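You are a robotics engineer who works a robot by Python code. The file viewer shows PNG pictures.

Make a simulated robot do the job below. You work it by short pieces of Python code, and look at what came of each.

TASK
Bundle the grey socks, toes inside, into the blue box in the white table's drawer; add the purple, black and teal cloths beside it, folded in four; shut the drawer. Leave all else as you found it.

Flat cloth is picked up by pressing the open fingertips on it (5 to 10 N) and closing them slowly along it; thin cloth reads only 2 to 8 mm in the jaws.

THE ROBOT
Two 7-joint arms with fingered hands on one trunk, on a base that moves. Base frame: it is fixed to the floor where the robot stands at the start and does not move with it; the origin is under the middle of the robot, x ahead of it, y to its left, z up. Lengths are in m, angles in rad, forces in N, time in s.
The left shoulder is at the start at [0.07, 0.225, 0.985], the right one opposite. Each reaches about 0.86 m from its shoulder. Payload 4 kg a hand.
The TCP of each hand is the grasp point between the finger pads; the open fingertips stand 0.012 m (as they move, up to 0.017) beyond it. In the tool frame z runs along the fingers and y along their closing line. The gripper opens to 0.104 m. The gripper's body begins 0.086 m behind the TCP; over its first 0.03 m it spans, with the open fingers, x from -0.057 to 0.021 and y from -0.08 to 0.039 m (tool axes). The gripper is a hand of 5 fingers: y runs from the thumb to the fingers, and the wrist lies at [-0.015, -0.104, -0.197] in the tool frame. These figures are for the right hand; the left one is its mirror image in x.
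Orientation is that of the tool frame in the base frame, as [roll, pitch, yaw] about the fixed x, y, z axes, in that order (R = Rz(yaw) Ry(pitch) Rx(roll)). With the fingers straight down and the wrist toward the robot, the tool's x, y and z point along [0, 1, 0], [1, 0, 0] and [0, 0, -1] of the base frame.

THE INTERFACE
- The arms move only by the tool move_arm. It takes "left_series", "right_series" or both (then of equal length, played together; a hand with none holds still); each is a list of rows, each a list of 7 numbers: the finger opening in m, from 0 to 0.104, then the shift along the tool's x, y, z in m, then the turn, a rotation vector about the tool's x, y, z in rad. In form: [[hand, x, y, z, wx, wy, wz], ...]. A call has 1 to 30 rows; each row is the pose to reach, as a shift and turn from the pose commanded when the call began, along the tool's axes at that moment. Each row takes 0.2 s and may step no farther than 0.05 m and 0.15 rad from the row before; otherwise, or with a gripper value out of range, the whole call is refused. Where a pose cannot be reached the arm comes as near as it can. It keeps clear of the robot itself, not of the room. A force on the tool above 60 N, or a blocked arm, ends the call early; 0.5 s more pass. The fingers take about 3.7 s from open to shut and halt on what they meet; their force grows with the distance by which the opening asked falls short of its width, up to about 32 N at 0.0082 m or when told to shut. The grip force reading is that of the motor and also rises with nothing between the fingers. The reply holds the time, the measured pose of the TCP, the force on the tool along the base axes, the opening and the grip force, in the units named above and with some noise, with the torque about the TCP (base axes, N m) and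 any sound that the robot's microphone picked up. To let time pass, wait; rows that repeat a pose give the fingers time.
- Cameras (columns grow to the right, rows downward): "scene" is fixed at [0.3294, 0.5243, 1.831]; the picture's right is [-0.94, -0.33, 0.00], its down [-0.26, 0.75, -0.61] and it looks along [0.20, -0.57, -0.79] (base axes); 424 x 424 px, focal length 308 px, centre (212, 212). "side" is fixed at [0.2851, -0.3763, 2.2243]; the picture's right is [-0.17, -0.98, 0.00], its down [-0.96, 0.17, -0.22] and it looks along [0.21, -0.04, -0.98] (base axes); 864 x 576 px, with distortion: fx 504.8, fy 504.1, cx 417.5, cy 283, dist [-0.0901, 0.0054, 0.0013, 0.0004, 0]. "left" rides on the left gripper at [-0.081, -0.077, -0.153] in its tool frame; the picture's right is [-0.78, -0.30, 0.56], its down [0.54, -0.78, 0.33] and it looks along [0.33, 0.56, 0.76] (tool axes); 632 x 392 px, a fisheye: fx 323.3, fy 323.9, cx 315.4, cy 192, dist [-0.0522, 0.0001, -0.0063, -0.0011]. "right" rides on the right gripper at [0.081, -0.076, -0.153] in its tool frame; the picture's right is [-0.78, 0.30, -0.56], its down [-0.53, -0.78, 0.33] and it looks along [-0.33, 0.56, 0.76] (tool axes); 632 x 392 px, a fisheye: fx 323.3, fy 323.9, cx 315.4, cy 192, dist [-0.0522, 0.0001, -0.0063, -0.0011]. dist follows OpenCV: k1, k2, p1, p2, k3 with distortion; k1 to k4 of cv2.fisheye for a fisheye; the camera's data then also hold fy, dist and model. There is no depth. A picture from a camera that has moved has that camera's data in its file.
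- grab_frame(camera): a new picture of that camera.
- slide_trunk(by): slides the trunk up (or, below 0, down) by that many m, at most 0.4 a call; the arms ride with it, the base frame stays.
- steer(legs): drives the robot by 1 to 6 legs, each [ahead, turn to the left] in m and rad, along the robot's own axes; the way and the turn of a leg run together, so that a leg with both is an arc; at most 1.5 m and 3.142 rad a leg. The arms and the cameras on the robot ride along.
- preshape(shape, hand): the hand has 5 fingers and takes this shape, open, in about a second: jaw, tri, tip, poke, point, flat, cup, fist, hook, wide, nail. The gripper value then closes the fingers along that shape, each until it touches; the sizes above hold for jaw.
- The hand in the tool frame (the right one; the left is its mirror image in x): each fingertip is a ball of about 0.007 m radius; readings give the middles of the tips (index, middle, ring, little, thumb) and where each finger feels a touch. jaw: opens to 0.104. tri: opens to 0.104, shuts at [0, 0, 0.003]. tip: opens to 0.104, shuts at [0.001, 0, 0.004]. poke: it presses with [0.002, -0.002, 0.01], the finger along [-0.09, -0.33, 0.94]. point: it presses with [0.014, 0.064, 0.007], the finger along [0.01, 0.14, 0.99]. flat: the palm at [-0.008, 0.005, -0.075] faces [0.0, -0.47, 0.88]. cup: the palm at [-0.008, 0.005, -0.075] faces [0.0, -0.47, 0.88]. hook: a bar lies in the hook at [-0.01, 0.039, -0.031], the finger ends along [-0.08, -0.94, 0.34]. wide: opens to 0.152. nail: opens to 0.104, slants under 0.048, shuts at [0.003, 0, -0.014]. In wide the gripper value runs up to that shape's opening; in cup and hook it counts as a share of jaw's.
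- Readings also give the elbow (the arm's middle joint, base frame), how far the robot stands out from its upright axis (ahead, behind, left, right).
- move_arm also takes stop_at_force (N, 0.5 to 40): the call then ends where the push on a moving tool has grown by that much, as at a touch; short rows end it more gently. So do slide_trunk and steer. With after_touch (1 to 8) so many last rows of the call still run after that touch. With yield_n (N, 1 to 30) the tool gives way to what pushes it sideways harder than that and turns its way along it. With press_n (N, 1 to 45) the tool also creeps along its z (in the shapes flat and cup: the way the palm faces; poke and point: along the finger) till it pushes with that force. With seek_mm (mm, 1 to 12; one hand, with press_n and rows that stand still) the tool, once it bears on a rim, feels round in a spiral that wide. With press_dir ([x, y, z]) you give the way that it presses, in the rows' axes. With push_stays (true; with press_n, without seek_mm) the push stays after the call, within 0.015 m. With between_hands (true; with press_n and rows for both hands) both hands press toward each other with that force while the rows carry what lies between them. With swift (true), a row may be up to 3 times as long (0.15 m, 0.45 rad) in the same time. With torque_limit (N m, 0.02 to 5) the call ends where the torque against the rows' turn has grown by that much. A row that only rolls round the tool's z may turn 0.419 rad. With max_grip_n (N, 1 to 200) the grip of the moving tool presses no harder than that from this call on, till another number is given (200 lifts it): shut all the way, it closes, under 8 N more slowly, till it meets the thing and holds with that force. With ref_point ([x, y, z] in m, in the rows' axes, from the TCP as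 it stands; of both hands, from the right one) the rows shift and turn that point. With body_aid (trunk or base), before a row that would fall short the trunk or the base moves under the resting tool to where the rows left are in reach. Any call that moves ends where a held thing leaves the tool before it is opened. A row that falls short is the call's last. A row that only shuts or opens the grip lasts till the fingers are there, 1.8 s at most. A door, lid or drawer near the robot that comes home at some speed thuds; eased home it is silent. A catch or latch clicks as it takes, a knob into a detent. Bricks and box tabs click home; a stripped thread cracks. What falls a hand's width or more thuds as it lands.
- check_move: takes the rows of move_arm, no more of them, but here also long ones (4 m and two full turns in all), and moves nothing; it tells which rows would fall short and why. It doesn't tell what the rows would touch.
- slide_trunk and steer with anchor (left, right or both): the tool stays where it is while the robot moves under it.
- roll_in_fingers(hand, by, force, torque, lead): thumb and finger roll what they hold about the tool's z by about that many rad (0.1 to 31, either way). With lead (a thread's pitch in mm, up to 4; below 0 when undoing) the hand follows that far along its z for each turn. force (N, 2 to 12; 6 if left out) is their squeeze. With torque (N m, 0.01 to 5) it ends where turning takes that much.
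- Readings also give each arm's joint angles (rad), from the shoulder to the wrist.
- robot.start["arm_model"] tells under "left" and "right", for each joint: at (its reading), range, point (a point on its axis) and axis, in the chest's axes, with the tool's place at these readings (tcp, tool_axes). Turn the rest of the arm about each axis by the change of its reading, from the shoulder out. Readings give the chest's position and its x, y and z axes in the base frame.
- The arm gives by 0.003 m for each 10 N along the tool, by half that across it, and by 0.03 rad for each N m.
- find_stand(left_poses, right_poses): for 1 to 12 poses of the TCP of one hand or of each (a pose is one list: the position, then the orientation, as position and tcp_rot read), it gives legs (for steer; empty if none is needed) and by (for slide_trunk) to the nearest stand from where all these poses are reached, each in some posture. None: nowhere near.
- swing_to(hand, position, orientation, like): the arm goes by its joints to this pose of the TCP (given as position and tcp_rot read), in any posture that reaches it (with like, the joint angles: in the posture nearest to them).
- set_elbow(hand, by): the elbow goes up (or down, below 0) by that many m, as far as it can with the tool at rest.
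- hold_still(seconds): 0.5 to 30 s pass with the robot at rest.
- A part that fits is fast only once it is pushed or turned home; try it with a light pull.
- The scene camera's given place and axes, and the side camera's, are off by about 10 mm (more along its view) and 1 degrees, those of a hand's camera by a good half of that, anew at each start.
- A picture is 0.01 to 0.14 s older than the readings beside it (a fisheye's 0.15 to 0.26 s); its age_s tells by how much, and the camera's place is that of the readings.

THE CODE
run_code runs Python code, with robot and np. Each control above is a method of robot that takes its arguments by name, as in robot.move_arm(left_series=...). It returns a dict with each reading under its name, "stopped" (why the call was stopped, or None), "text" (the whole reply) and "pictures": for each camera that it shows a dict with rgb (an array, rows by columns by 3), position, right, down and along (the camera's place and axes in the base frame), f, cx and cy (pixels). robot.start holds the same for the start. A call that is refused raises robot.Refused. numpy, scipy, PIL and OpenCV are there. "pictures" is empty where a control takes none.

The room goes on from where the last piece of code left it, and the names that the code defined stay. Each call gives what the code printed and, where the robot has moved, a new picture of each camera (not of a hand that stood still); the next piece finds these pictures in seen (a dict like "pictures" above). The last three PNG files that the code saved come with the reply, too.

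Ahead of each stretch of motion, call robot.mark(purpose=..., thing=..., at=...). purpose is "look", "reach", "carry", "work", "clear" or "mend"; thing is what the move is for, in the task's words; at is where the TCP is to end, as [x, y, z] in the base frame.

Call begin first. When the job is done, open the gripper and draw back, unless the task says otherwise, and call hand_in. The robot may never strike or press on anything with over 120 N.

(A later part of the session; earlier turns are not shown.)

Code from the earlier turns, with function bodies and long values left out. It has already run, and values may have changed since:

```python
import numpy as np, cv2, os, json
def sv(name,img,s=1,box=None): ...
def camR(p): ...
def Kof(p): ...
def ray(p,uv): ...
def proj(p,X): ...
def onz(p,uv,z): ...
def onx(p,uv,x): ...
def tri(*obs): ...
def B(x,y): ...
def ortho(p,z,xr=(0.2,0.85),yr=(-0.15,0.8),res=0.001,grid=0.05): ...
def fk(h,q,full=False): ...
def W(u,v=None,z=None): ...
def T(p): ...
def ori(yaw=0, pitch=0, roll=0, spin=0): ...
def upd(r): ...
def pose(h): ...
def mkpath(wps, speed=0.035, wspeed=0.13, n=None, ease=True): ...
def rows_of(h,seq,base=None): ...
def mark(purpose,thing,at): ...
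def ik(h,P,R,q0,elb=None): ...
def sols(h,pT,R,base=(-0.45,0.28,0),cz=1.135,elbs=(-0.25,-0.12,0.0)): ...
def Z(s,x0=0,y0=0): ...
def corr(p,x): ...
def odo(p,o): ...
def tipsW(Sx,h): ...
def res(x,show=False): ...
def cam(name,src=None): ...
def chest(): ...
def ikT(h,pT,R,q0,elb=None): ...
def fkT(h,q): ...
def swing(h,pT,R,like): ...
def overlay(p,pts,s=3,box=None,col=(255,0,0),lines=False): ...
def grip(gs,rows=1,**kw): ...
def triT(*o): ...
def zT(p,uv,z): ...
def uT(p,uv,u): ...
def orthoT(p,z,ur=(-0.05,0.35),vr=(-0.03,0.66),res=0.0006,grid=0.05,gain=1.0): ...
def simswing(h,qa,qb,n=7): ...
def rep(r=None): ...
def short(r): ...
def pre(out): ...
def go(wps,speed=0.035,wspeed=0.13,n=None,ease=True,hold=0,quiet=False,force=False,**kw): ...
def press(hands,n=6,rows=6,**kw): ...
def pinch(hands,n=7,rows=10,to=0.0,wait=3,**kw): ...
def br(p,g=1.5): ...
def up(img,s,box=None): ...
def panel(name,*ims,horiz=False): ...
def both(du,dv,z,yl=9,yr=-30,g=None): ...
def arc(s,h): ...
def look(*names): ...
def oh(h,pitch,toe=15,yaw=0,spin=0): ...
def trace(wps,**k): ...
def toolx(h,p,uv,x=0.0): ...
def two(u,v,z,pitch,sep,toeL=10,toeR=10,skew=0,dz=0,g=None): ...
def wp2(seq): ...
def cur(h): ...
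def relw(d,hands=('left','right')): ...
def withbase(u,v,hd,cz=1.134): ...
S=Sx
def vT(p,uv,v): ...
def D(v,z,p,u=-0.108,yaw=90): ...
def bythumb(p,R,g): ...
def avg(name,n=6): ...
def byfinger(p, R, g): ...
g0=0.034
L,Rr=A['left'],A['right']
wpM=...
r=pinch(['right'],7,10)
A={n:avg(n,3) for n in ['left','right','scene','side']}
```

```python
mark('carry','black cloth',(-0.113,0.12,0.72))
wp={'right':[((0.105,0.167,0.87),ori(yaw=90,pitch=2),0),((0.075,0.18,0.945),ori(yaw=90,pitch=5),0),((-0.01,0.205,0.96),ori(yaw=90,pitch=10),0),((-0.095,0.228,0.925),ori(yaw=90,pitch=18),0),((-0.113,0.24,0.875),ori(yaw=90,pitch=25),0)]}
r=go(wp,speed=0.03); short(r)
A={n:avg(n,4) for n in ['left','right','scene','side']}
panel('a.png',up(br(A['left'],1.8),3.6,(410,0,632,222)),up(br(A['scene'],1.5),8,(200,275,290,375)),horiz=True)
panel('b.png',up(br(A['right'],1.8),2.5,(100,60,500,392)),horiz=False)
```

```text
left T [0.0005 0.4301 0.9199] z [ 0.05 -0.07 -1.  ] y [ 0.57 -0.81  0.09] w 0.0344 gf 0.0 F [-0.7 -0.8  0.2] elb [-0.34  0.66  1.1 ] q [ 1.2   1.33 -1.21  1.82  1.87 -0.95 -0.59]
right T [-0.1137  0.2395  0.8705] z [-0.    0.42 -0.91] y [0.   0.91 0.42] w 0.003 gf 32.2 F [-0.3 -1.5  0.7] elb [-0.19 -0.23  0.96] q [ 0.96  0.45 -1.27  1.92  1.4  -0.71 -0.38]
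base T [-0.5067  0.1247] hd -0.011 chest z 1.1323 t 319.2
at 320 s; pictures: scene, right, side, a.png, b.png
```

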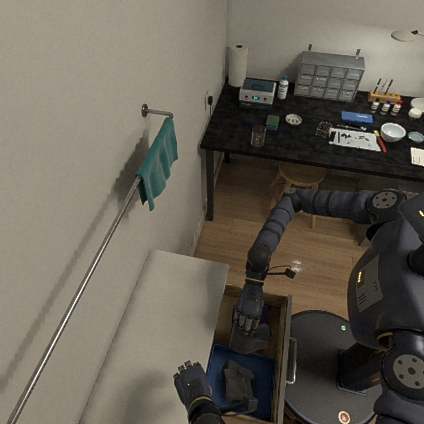

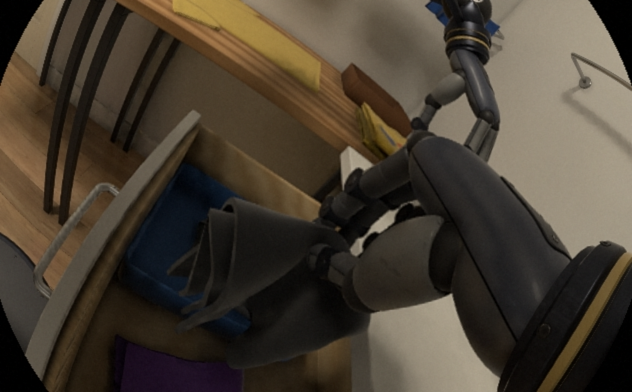

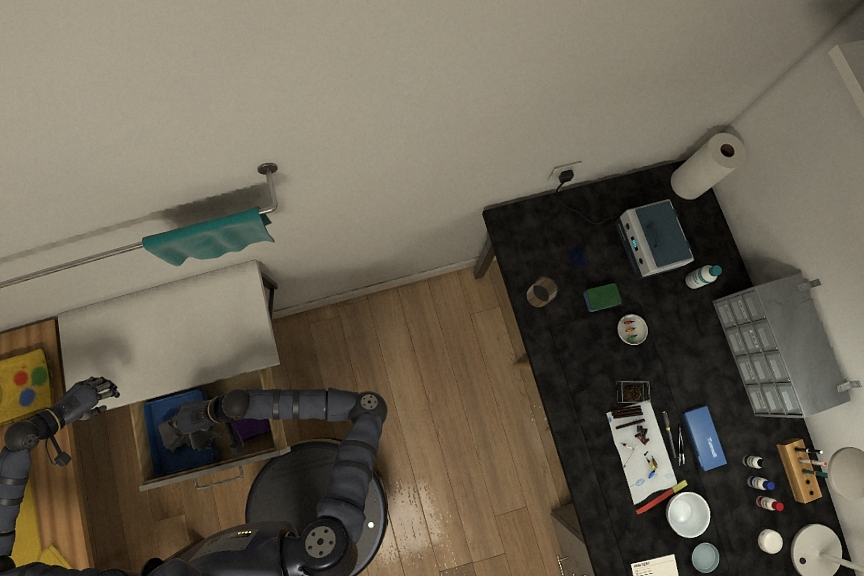

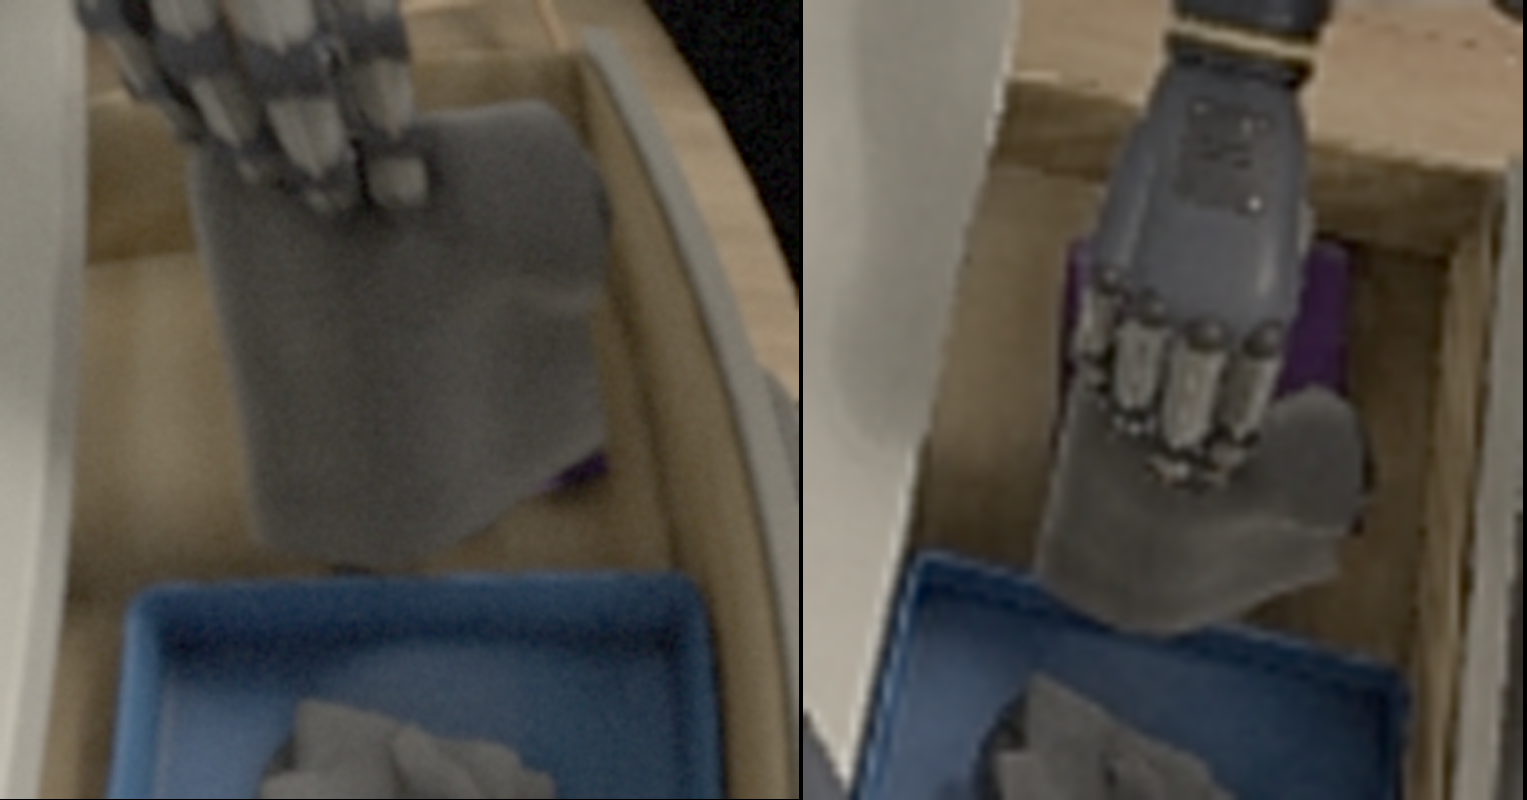

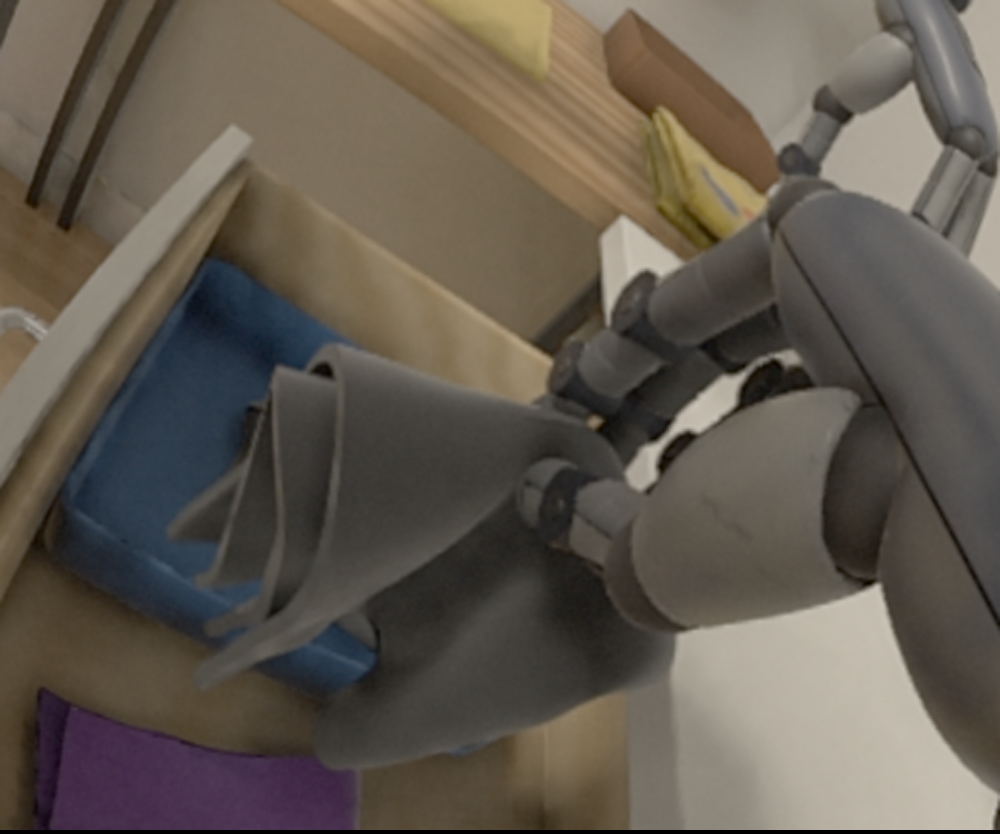

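```python
L,Rr,Sc=A['left'],A['right'],A['scene']
px=[(100+x/2.5,60+y/2.5) for x,y in [(168,535),(197,582),(207,630),(197,685),(322,755)]]
for z in (0.76,0.775,0.79): print(z,zT(Rr,px,z).round(3).tolist())
print('top near',triT((L,(410+603/3.6,440/3.6)),(Rr,px[0])))
print('top far',triT((L,(410+330/3.6,560/3.6)),(Sc,(200+(1130-804)/8,275+632/8))))
panel('a.png',up(br(A['side'],1.6),10,(170,390,260,470)),up(br(A['right'],2.0),4,(130,190,330,392)),horiz=True)
```

```text
0.76 [[-0.179, 0.251, 0.76], [-0.164, 0.241, 0.76], [-0.156, 0.227, 0.76], [-0.154, 0.208, 0.76], [-0.111, 0.203, 0.76]]
0.775 [[-0.18, 0.241, 0.775], [-0.167, 0.231, 0.775], [-0.159, 0.218, 0.775], [-0.157, 0.201, 0.775], [-0.117, 0.196, 0.775]]
0.79 [[-0.181, 0.231, 0.79], [-0.169, 0.222, 0.79], [-0.162, 0.21, 0.79], [-0.16, 0.194, 0.79], [-0.123, 0.19, 0.79]]
top near (array([-0.1793,  0.2501,  0.7618]), [0.0006, 0.0006])
top far (array([-0.0936,  0.304 ,  0.7946]), [0.0077, 0.0077])
at 320 s; pictures: a.png
```

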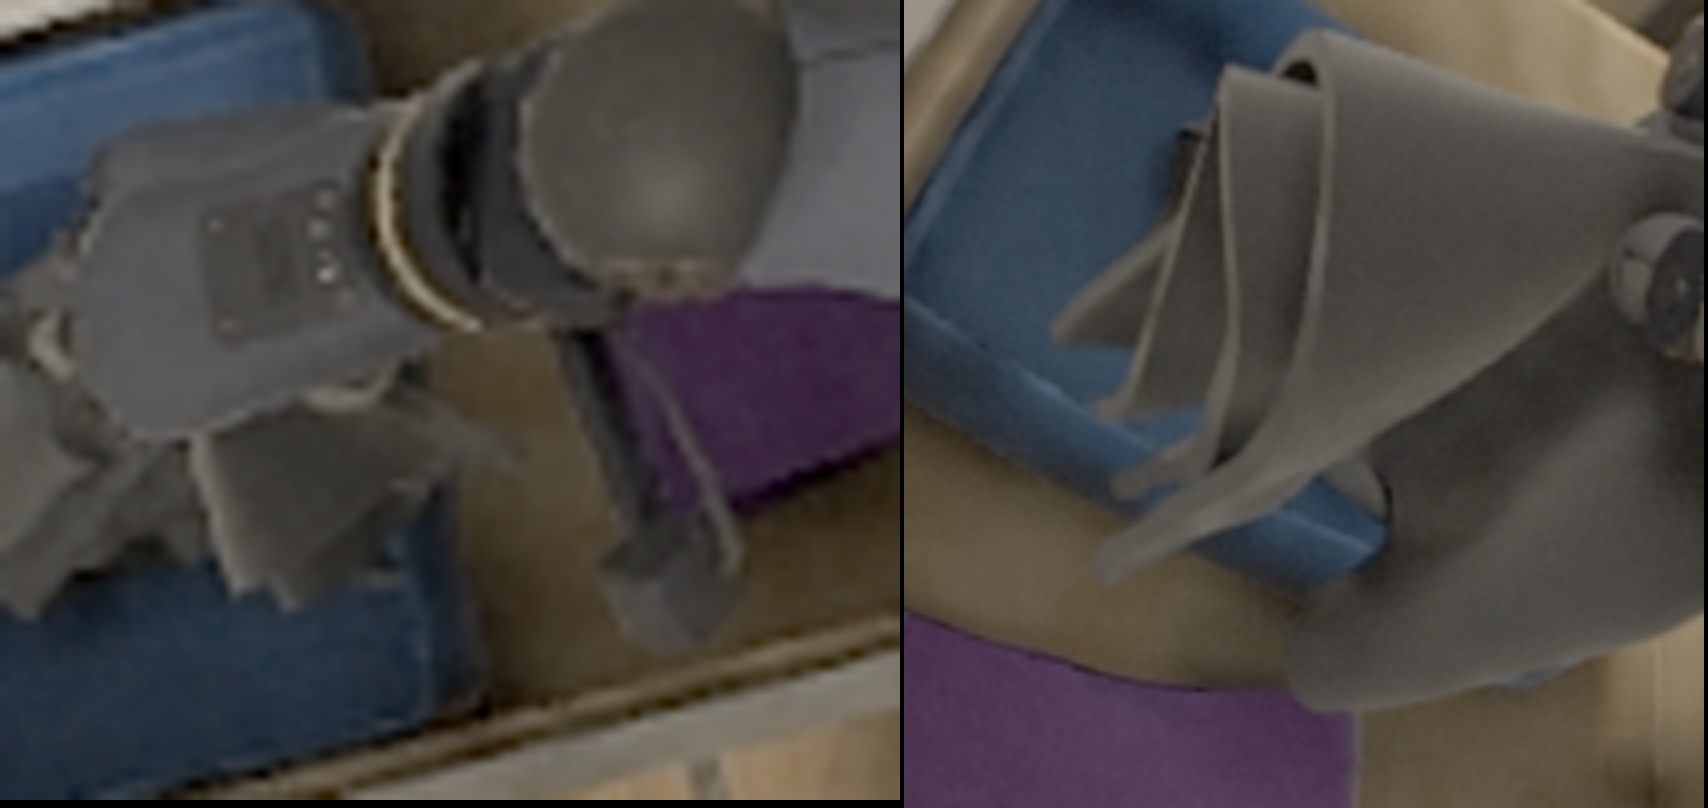

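```python
def DD(v,z,p,u=-0.117,yaw=92,g=0): return ((u,v,z),ori(yaw=yaw,pitch=p),g)
wp={'right':[DD(0.29,0.855,30,yaw=90),DD(0.312,0.822,33,yaw=90),DD(0.298,0.80,35,yaw=90),DD(0.262,0.785,35,yaw=91),DD(0.225,0.768,32)]}
trace(wp)
r=go(wp,speed=0.02); short(r)
A={n:avg(n,4) for n in ['left','right','scene','side']}
panel('a.png',up(br(A['left'],1.8),3.6,(410,20,632,242)),up(br(A['scene'],1.5),8,(200,290,290,390)),horiz=True)
panel('b.png',up(br(A['right'],2.0),2.5,(100,60,500,392)),horiz=False)
```

```text
right 3 [-0.12  0.31  0.81] wr [-0.1   0.11  0.92] el [-0.21 -0.18  0.91] [ 0.78  0.29 -1.3   1.69  1.48 -0.51 -0.7 ] 0.0 0.0
right 7 [-0.12  0.23  0.77] wr [-0.1   0.03  0.88] el [-0.25 -0.24  0.9 ] [ 0.67  0.47 -1.22  1.71  1.71 -0.61 -1.03] 0.0 0.0
left T [0.0004 0.4301 0.9197] z [ 0.05 -0.07 -1.  ] y [ 0.57 -0.81  0.09] w 0.0344 gf 0.1 F [-1.1 -2.1  0.8] elb [-0.34  0.66  1.1 ] q [ 1.2   1.33 -1.21  1.82  1.87 -0.95 -0.59]
right T [-0.116   0.2246  0.7684] z [-0.01  0.53 -0.85] y [-0.04  0.85  0.53] w 0.0026 gf 31.5 F [ 0.8 -0.4 -0.9] elb [-0.25 -0.24  0.9 ] q [ 0.69  0.48 -1.24  1.71  1.74 -0.6  -1.05]
base T [-0.5067  0.1247] hd -0.011 chest z 1.1328 t 323.1
at 323 s; pictures: scene, right, side, a.png, b.png
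```

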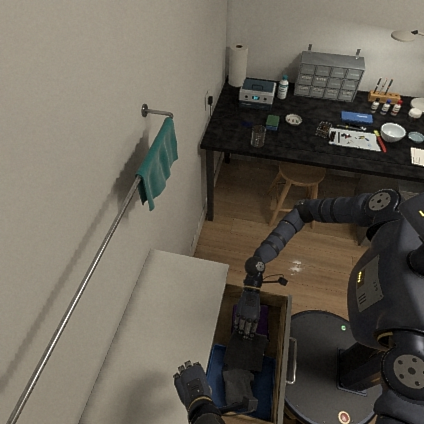

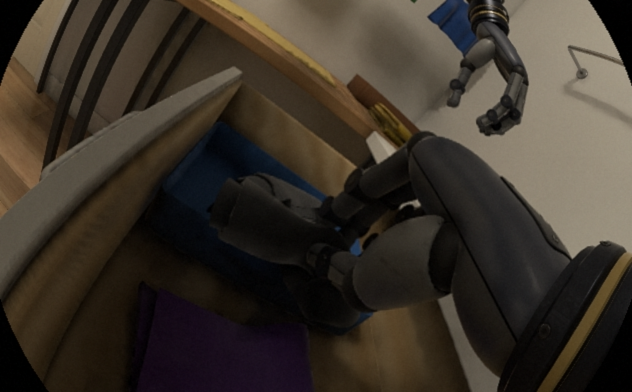

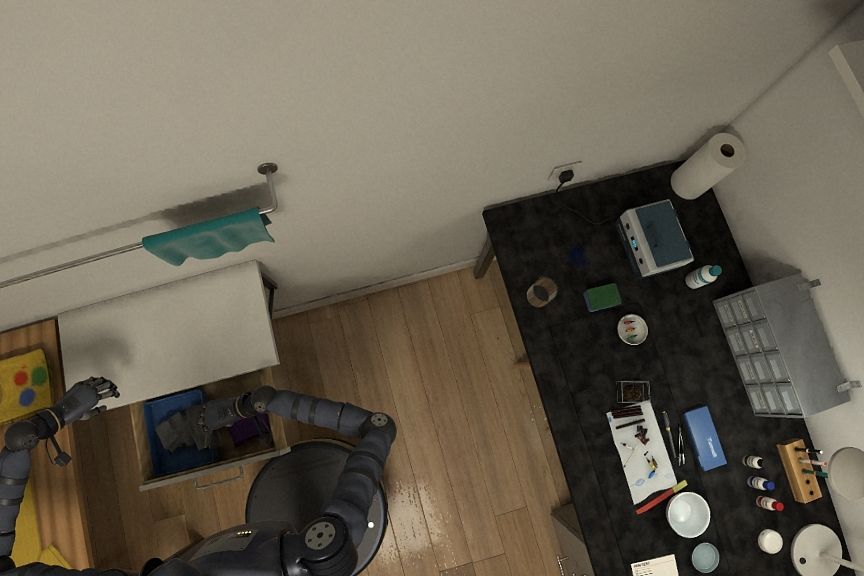

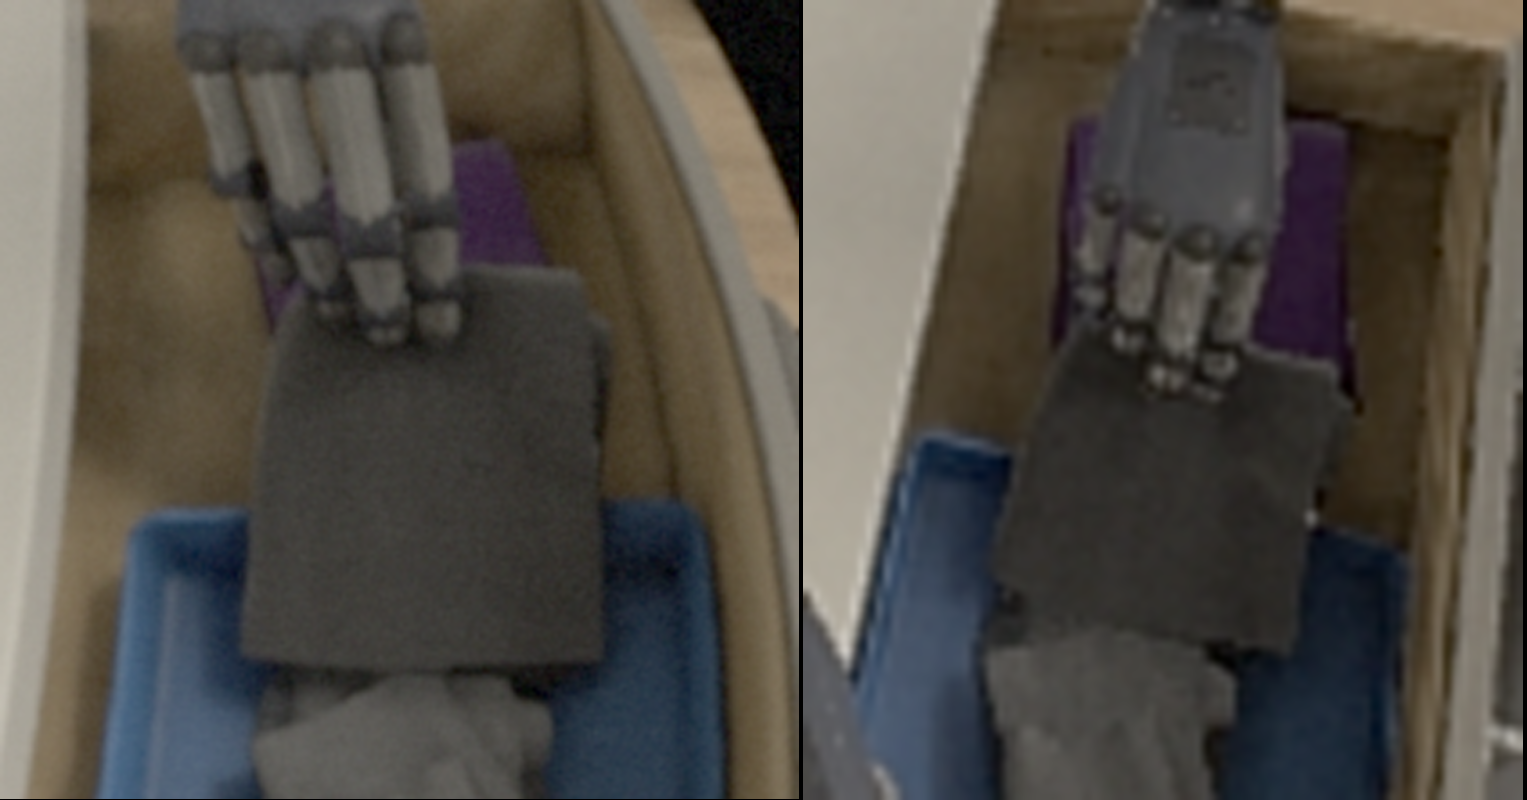

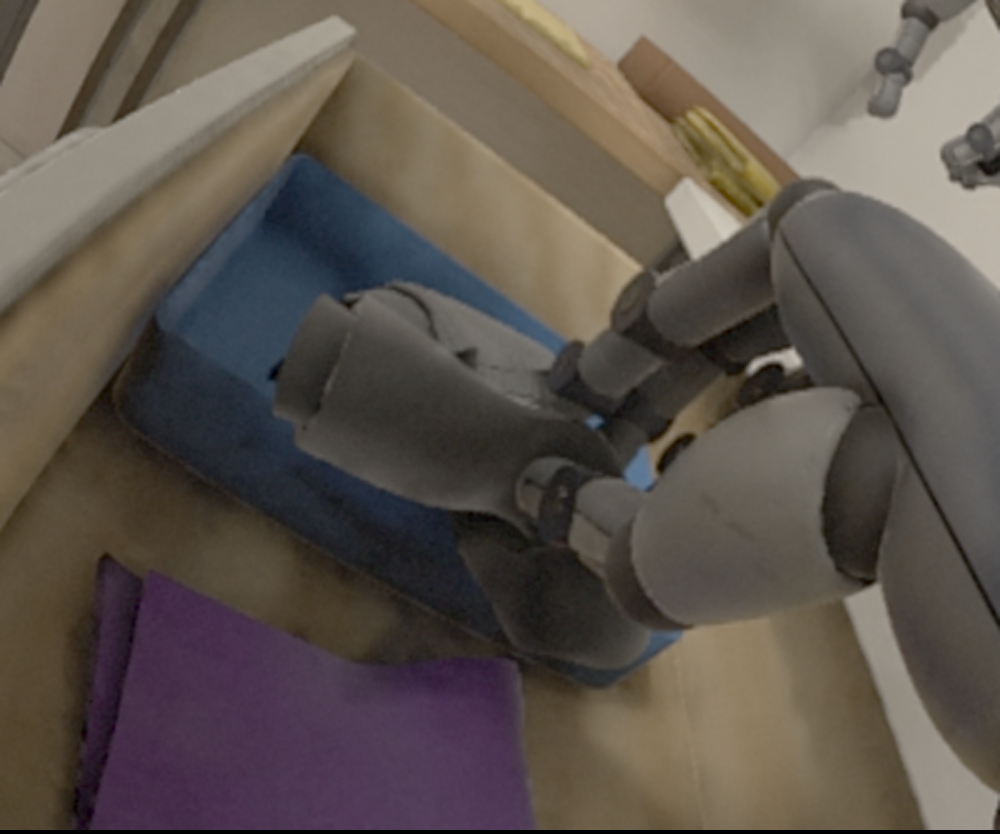

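```python
wp={'right':[DD(0.192,0.757,27,yaw=94),DD(0.16,0.749,19,yaw=95),DD(0.135,0.738,8,yaw=96),DD(0.122,0.718,-5,yaw=96)]}
r=go(wp,speed=0.016); short(r)
A={n:avg(n,4) for n in ['left','right','scene','side']}
panel('a.png',up(br(A['left'],1.8),3.6,(410,10,632,232)),up(br(A['scene'],1.5),8,(200,290,290,390)),horiz=True)
panel('b.png',up(br(A['right'],2.0),2.5,(100,60,500,392)),horiz=False)
```

```text
left T [0.0003 0.4301 0.9198] z [ 0.05 -0.07 -1.  ] y [ 0.57 -0.81  0.09] w 0.0344 gf 0.1 F [-1.1 -1.5 -0.9] elb [-0.34  0.66  1.1 ] q [ 1.19  1.33 -1.21  1.82  1.87 -0.95 -0.59]
right T [-0.117   0.122   0.7189] z [ 0.   -0.09 -1.  ] y [-0.11  0.99 -0.09] w 0.0022 gf 32.0 F [-1.9  0.9  1.6] elb [-0.2  -0.25  0.97] q [ 0.96  0.52 -1.49  1.79  1.27 -0.97 -0.5 ]
base T [-0.5067  0.1247] hd -0.011 chest z 1.1334 t 325.5
at 326 s; pictures: scene, right, side, a.png, b.png
```

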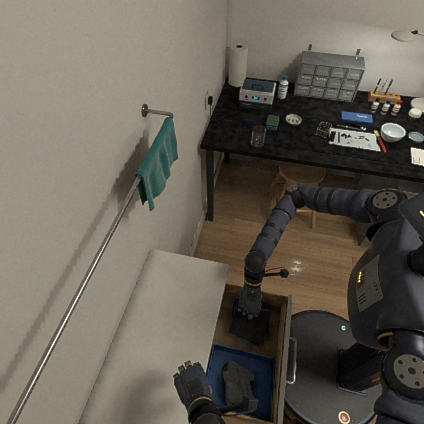

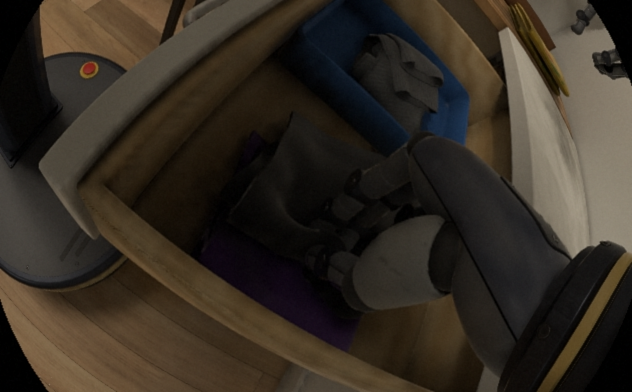

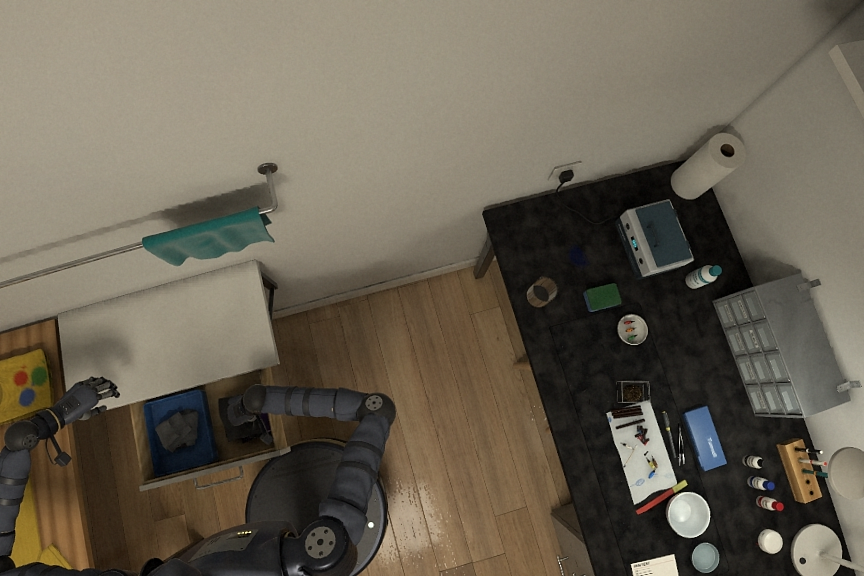

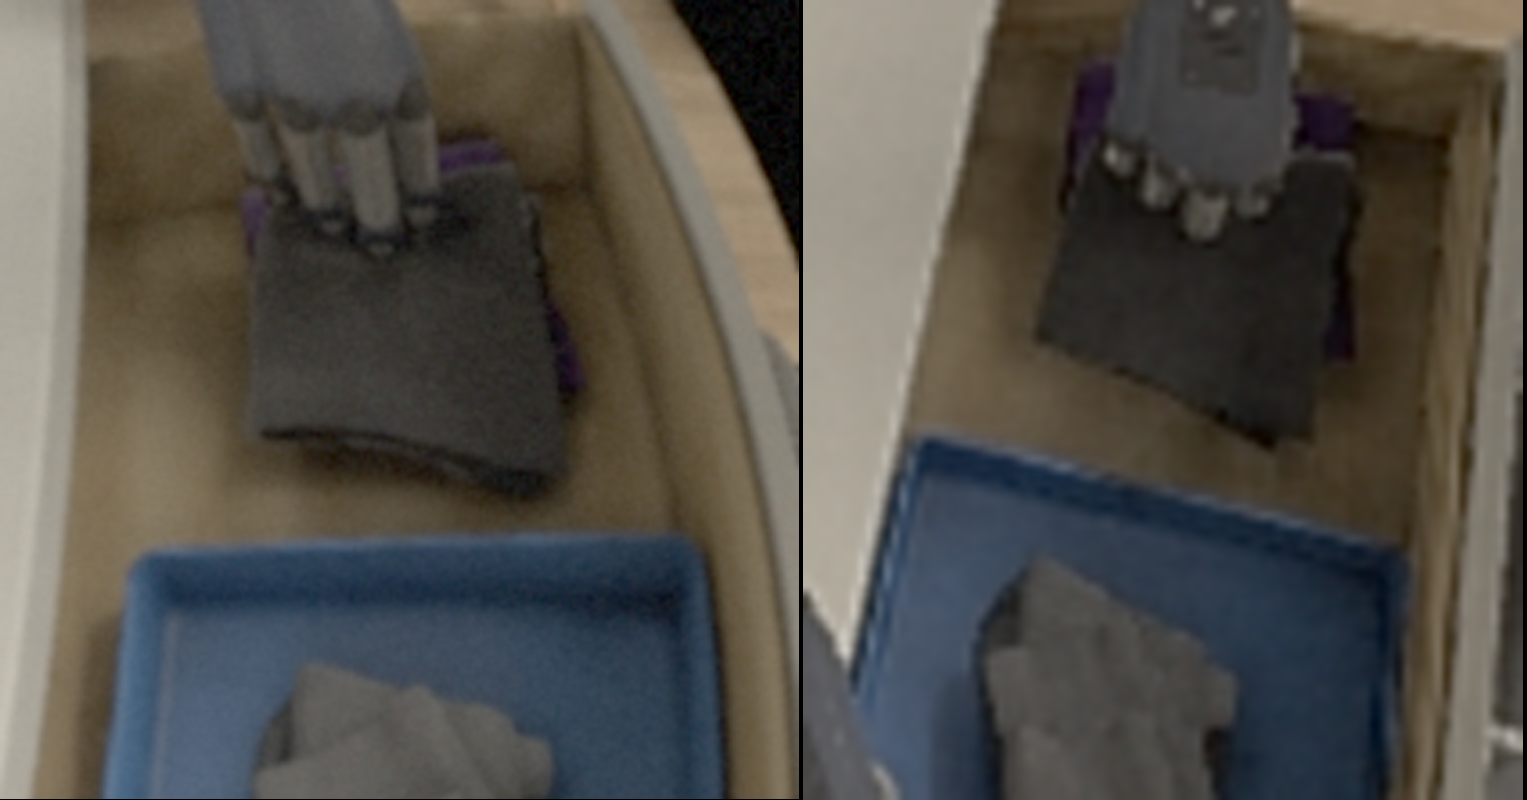

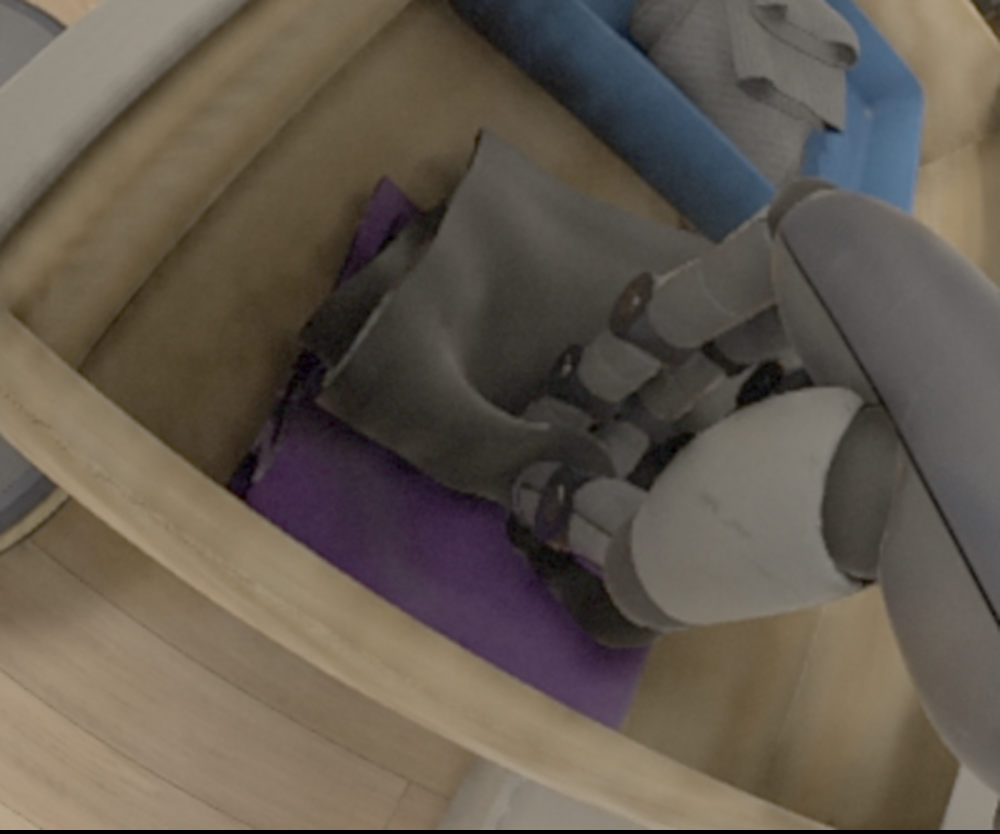

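```python
tp=[T(t) for t in tipsW(S,'right')]; pf=(tp[0]+tp[1])/2; print(pf)
mark('clear','black cloth',(-0.10,0.12,0.82))
r=go({'right':[byfinger(pf,ori(yaw=96,pitch=-9),0.012),byfinger(pf+np.array([0,0,0.002]),ori(yaw=96,pitch=-14),0.026)]},n=5,quiet=True)
r=go({'right':[byfinger(pf+np.array([0,0.002,0.03]),ori(yaw=95,pitch=-12),0.03),((-0.105,0.115,0.815),ori(yaw=75,pitch=-2),0.034)]},speed=0.03); short(r)
A={n:avg(n,4) for n in ['left','right','scene','side']}
panel('a.png',up(br(A['left'],1.8),5,(440,10,600,170)),up(br(A['scene'],1.6),8,(200,275,290,375)),horiz=True)
panel('b.png',up(br(A['right'],2.0),2.5,(100,20,500,392)),horiz=False)
```

```text
[-0.1148  0.134   0.713 ]
left T [0.0004 0.43   0.9199] z [ 0.05 -0.07 -1.  ] y [ 0.57 -0.81  0.09] w 0.0344 gf 0.1 F [-1.1 -1.5 -1. ] elb [-0.34  0.66  1.1 ] q [ 1.2   1.33 -1.21  1.82  1.87 -0.95 -0.59]
right T [-0.1047  0.1158  0.8145] z [-0.01 -0.04 -1.  ] y [ 0.26  0.96 -0.04] w 0.0329 gf 0.0 F [-1.7 -1.3 -0.5] elb [-0.2  -0.28  1.  ] q [ 1.04  0.62 -1.36  2.05  1.12 -1.06  0.04]
base T [-0.5067  0.1247] hd -0.011 chest z 1.1329 t 328.7
at 329 s; pictures: scene, right, side, a.png, b.png
```

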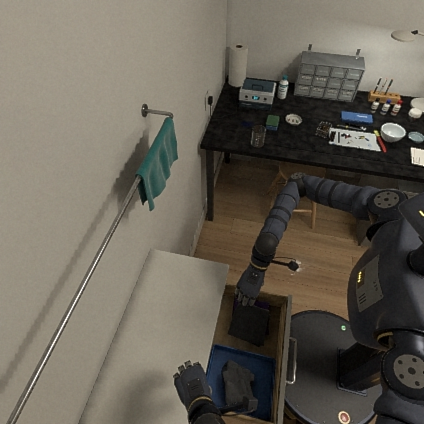

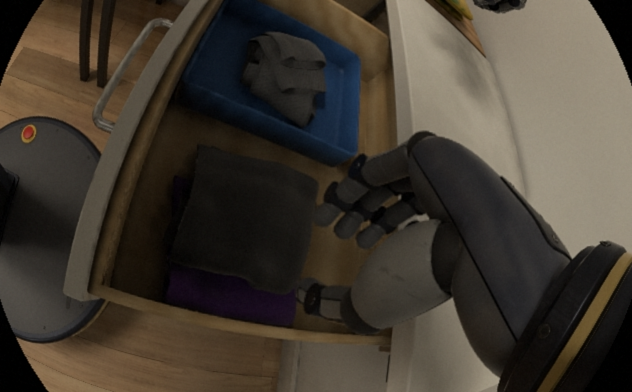

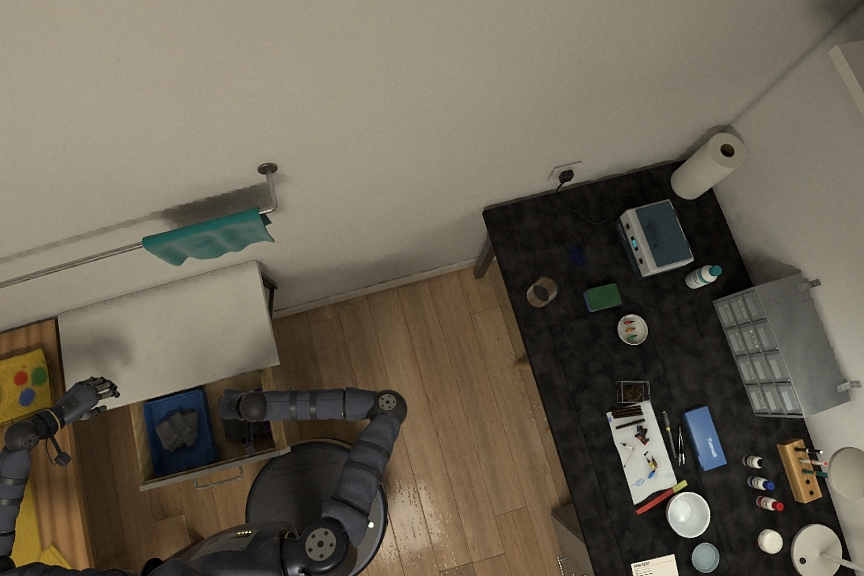

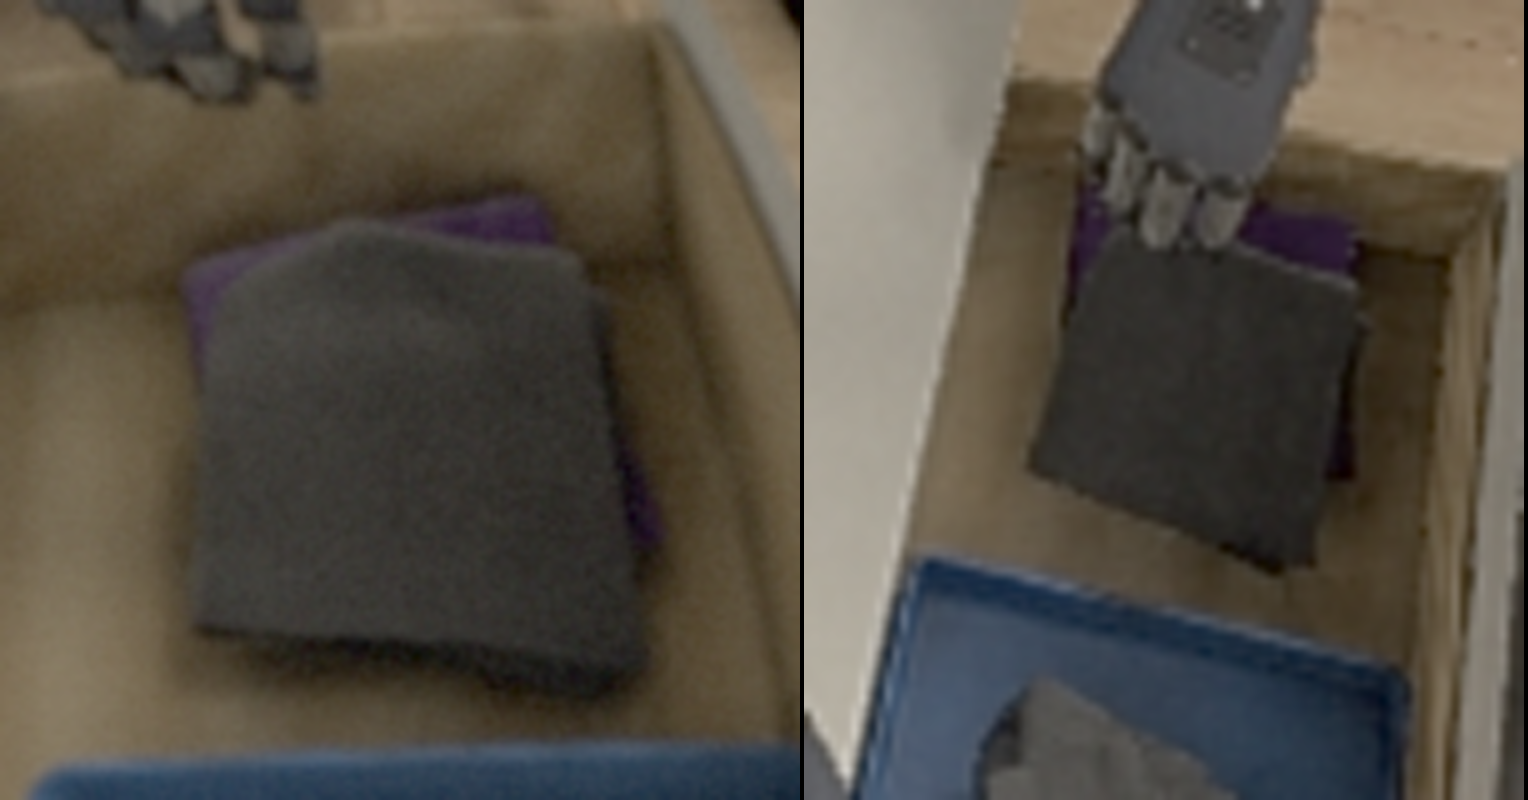

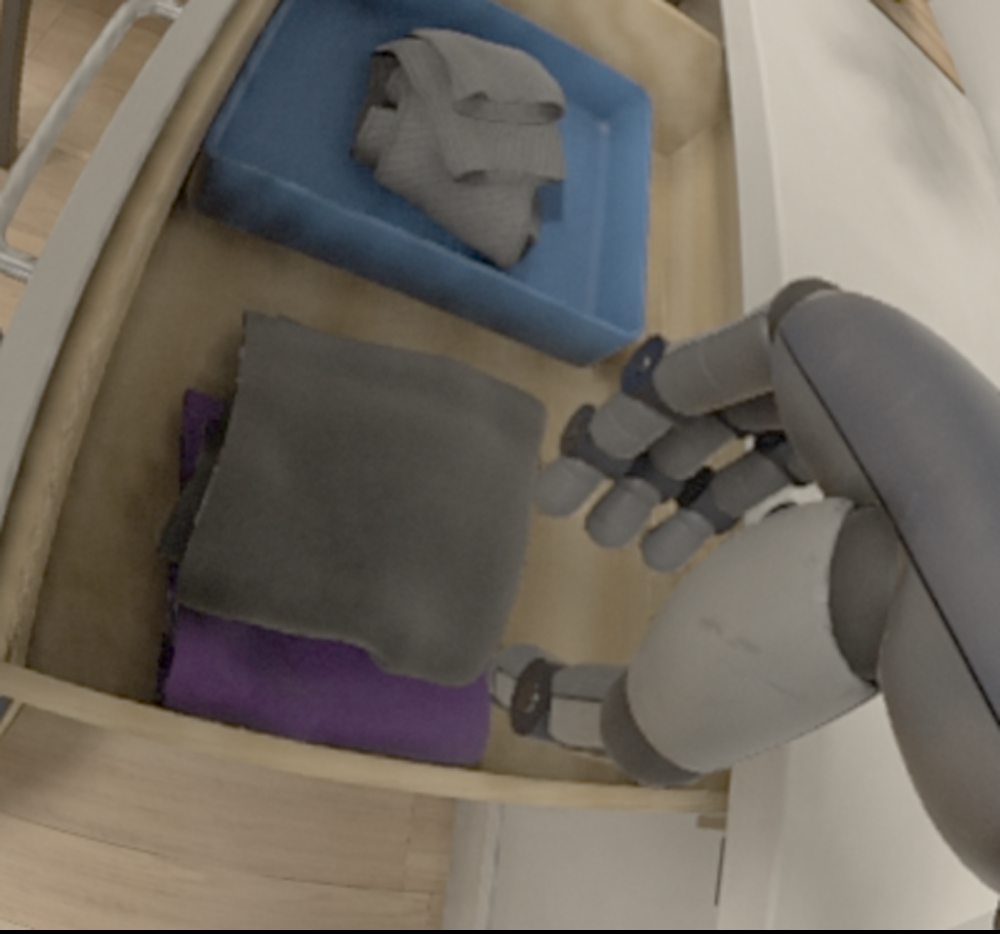

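```python
L,Rr,Sc=avg('left',8),avg('right',8),A['scene']
def l5(x,y): return (440+x/5,10+y/5)
def r25(x,y): return (100+x/2.5,20+y/2.5)
print('blk top near',triT((L,l5(648,668)),(Rr,r25(246,315))))
print('blk top far',triT((L,l5(192,612)),(Rr,r25(545,403))))
print('blk fold near',triT((L,l5(577,258)),(Rr,r25(178,600))))
print('blk inner fold near',triT((L,l5(608,300)),(Rr,r25(160,552))))
print('blk bump',triT((L,l5(355,222)),(Rr,r25(400,660))))
print('pur near',triT((L,l5(660,543)),(Rr,r25(186,392))))
print('pur fold near',triT((L,l5(535,200)),(Rr,r25(168,700))))
print('pur fold far',triT((L,l5(185,275)),(Rr,r25(487,755))))
panel('a.png',up(br(L,2.3),8,(465,35,585,160)),horiz=True)
panel('b.png',up(br(Rr,2.6),5,(150,130,330,335)),horiz=True)
```

```text
blk top near (array([-0.1778,  0.2268,  0.6797]), [0.0015, 0.0015])
blk top far (array([-0.0478,  0.2226,  0.7061]), [0.0014, 0.0014])
blk fold near (array([-0.1788,  0.1063,  0.7102]), [0.0022, 0.0022])
blk inner fold near (array([-0.1868,  0.1201,  0.7061]), [0.0012, 0.0012])
blk bump (array([-0.107 ,  0.1029,  0.7271]), [0.0022, 0.0022])
pur near (array([-0.1903,  0.1869,  0.6789]), [0.0002, 0.0002])
pur fold near (array([-0.1734,  0.0739,  0.7033]), [0.0003, 0.0003])
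pur fold far (array([-0.0456,  0.0772,  0.6852]), [0.0002, 0.0002])
at 329 s; pictures: a.png, b.png
```

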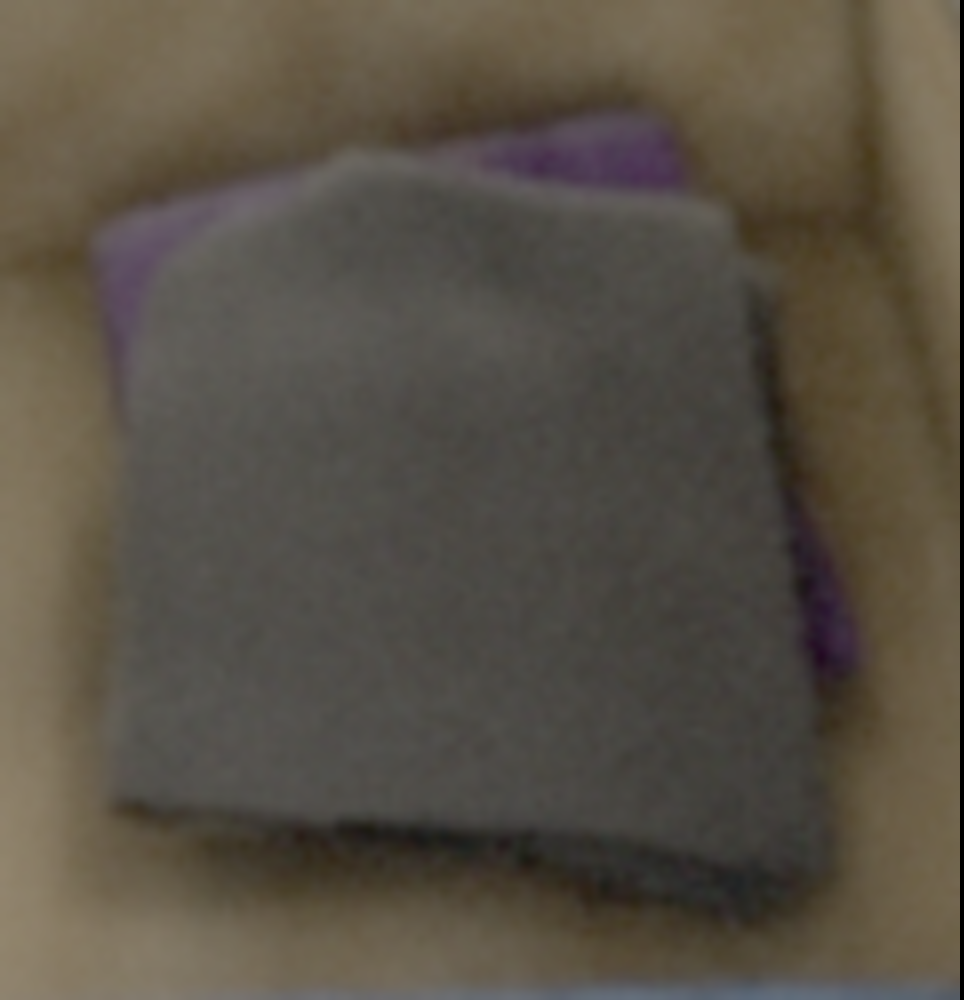

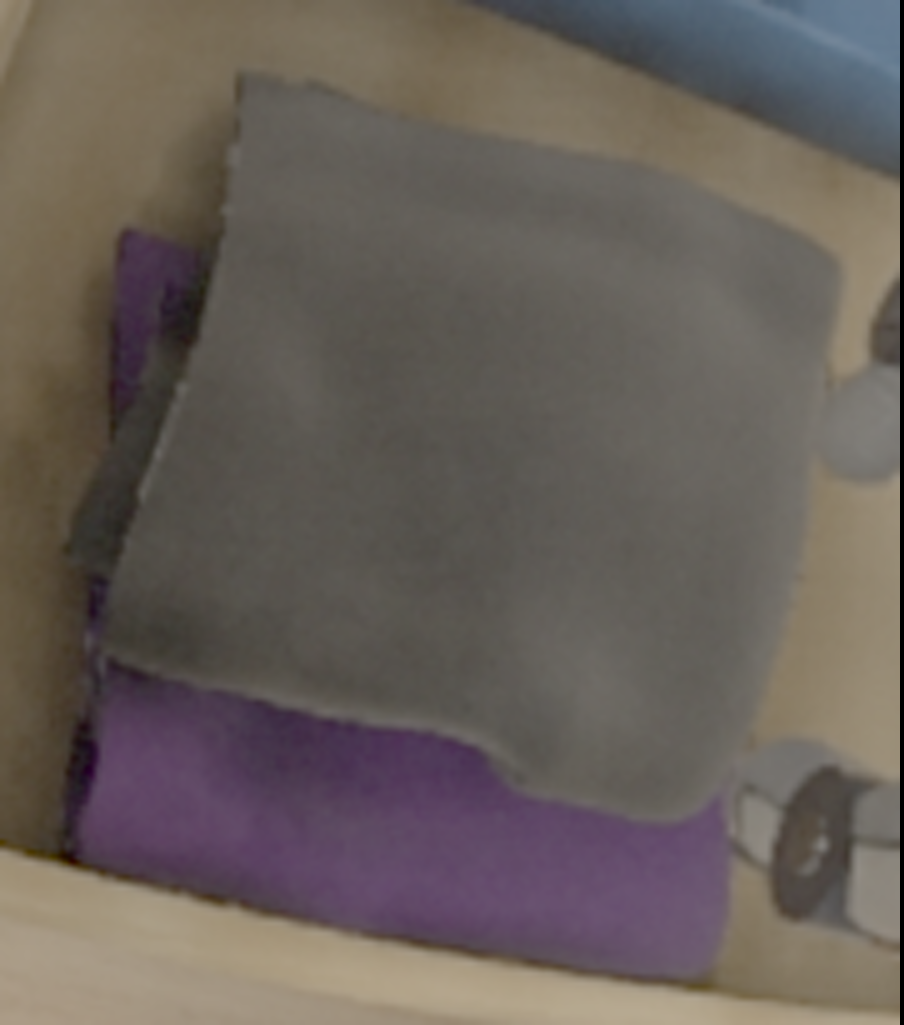

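```python
wpT={'right':[((-0.08,0.07,0.885),oh('right',6,4,yaw=38),g0),((0.015,-0.02,0.965),oh('right',42,7,yaw=3),g0),((0.11,-0.09,1.045),oh('right',90,7),g0),((0.185,-0.122,1.117),oh('right',125,7),g0)],
     'left':[((0.015,0.38,0.94),oh('left',15,6,yaw=-28),g0),((0.055,0.27,0.985),oh('left',48,13,yaw=-3),g0),((0.12,0.15,1.05),oh('left',90,19),g0),((0.19,0.072,1.12),oh('left',125,21),g0)]}
chk={h:wpT[h]+[((0.222,wpT[h][-1][0][1],1.195),wpT[h][-1][1],g0)] for h in wpT}
trace(chk)
```

```text
right 3 [-0.09  0.09  0.86] wr [-0.15 -0.02  1.05] el [-0.23 -0.31  1.  ] [ 0.99  0.74 -1.22  2.24  0.88 -1.13  0.55] 0.0 0.0
right 7 [-0.05  0.04  0.91] wr [-0.19 -0.05  1.07] el [-0.27 -0.34  0.99] [ 0.87  0.87 -1.08  2.41  0.47 -1.18  0.96] 0.0 0.0
right 11 [ 0.01 -0.02  0.96] wr [-0.19 -0.07  1.04] el [-0.3  -0.35  0.97] [ 0.67  0.9  -0.96  2.4  -0.1  -1.17  1.27] 0.0 0.0
right 15 [ 0.07 -0.06  1.01] wr [-0.15 -0.11  0.98] el [-0.33 -0.35  0.95] [ 0.49  0.92 -0.85  2.18 -0.87 -0.85  1.69] 0.0 0.0
right 19 [ 0.13 -0.1   1.06] wr [-0.05 -0.14  0.93] el [-0.3  -0.33  0.94] [ 0.62  0.79 -0.91  1.73 -1.71 -0.94  2.4 ] 0.0 0.0
right 23 [ 0.19 -0.12  1.13] wr [ 0.09 -0.16  0.93] el [-0.2  -0.26  0.97] [ 0.95  0.53 -1.01  1.04 -2.11 -1.34  2.86] 0.0 0.0
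right 26 [ 0.22 -0.12  1.2 ] wr [ 0.12 -0.16  1.  ] el [-0.18 -0.25  1.  ] [ 1.09  0.49 -1.    0.97 -2.09 -1.23  2.9 ] 0.0 0.0
left 3 [0.01 0.4  0.93] wr [-0.09  0.51  1.1 ] el [-0.35  0.67  1.11] [ 1.18  1.38 -1.23  1.99  1.59 -0.7  -0.06] 0.0 0.0
left 7 [0.03 0.35 0.95] wr [-0.13  0.44  1.08] el [-0.35  0.67  1.09] [ 1.    1.34 -1.14  2.21  0.7  -0.58  0.91] 0.0 0.0
left 11 [0.05 0.28 0.98] wr [-0.15  0.35  1.04] el [-0.3   0.62  1.  ] [ 0.71  1.01 -0.96  2.29 -0.16 -0.91  1.44] 0.0 0.0
left 15 [0.09 0.2  1.02] wr [-0.12  0.28  0.98] el [-0.27  0.54  0.92] [ 0.61  0.68 -0.96  2.07 -0.92 -0.8   1.66] 0.0 0.0
left 19 [0.14 0.13 1.06] wr [-0.03  0.21  0.93] el [-0.21  0.46  0.92] [ 0.8   0.41 -1.12  1.59 -1.71 -0.89  2.23] 0.0 0.0
left 23 [0.2  0.07 1.13] wr [0.11 0.16 0.94] el [-0.14  0.34  1.  ] [ 1.13  0.04 -1.29  0.75 -2.11 -1.32  2.71] 0.0 0.0
left 26 [0.22 0.07 1.2 ] wr [0.14 0.16 1.01] el [-0.12  0.33  1.04] [ 1.25  0.01 -1.26  0.68 -2.08 -1.24  2.77] 0.0 0.0
at 329 s; pictures: none, as the robot has not moved
```

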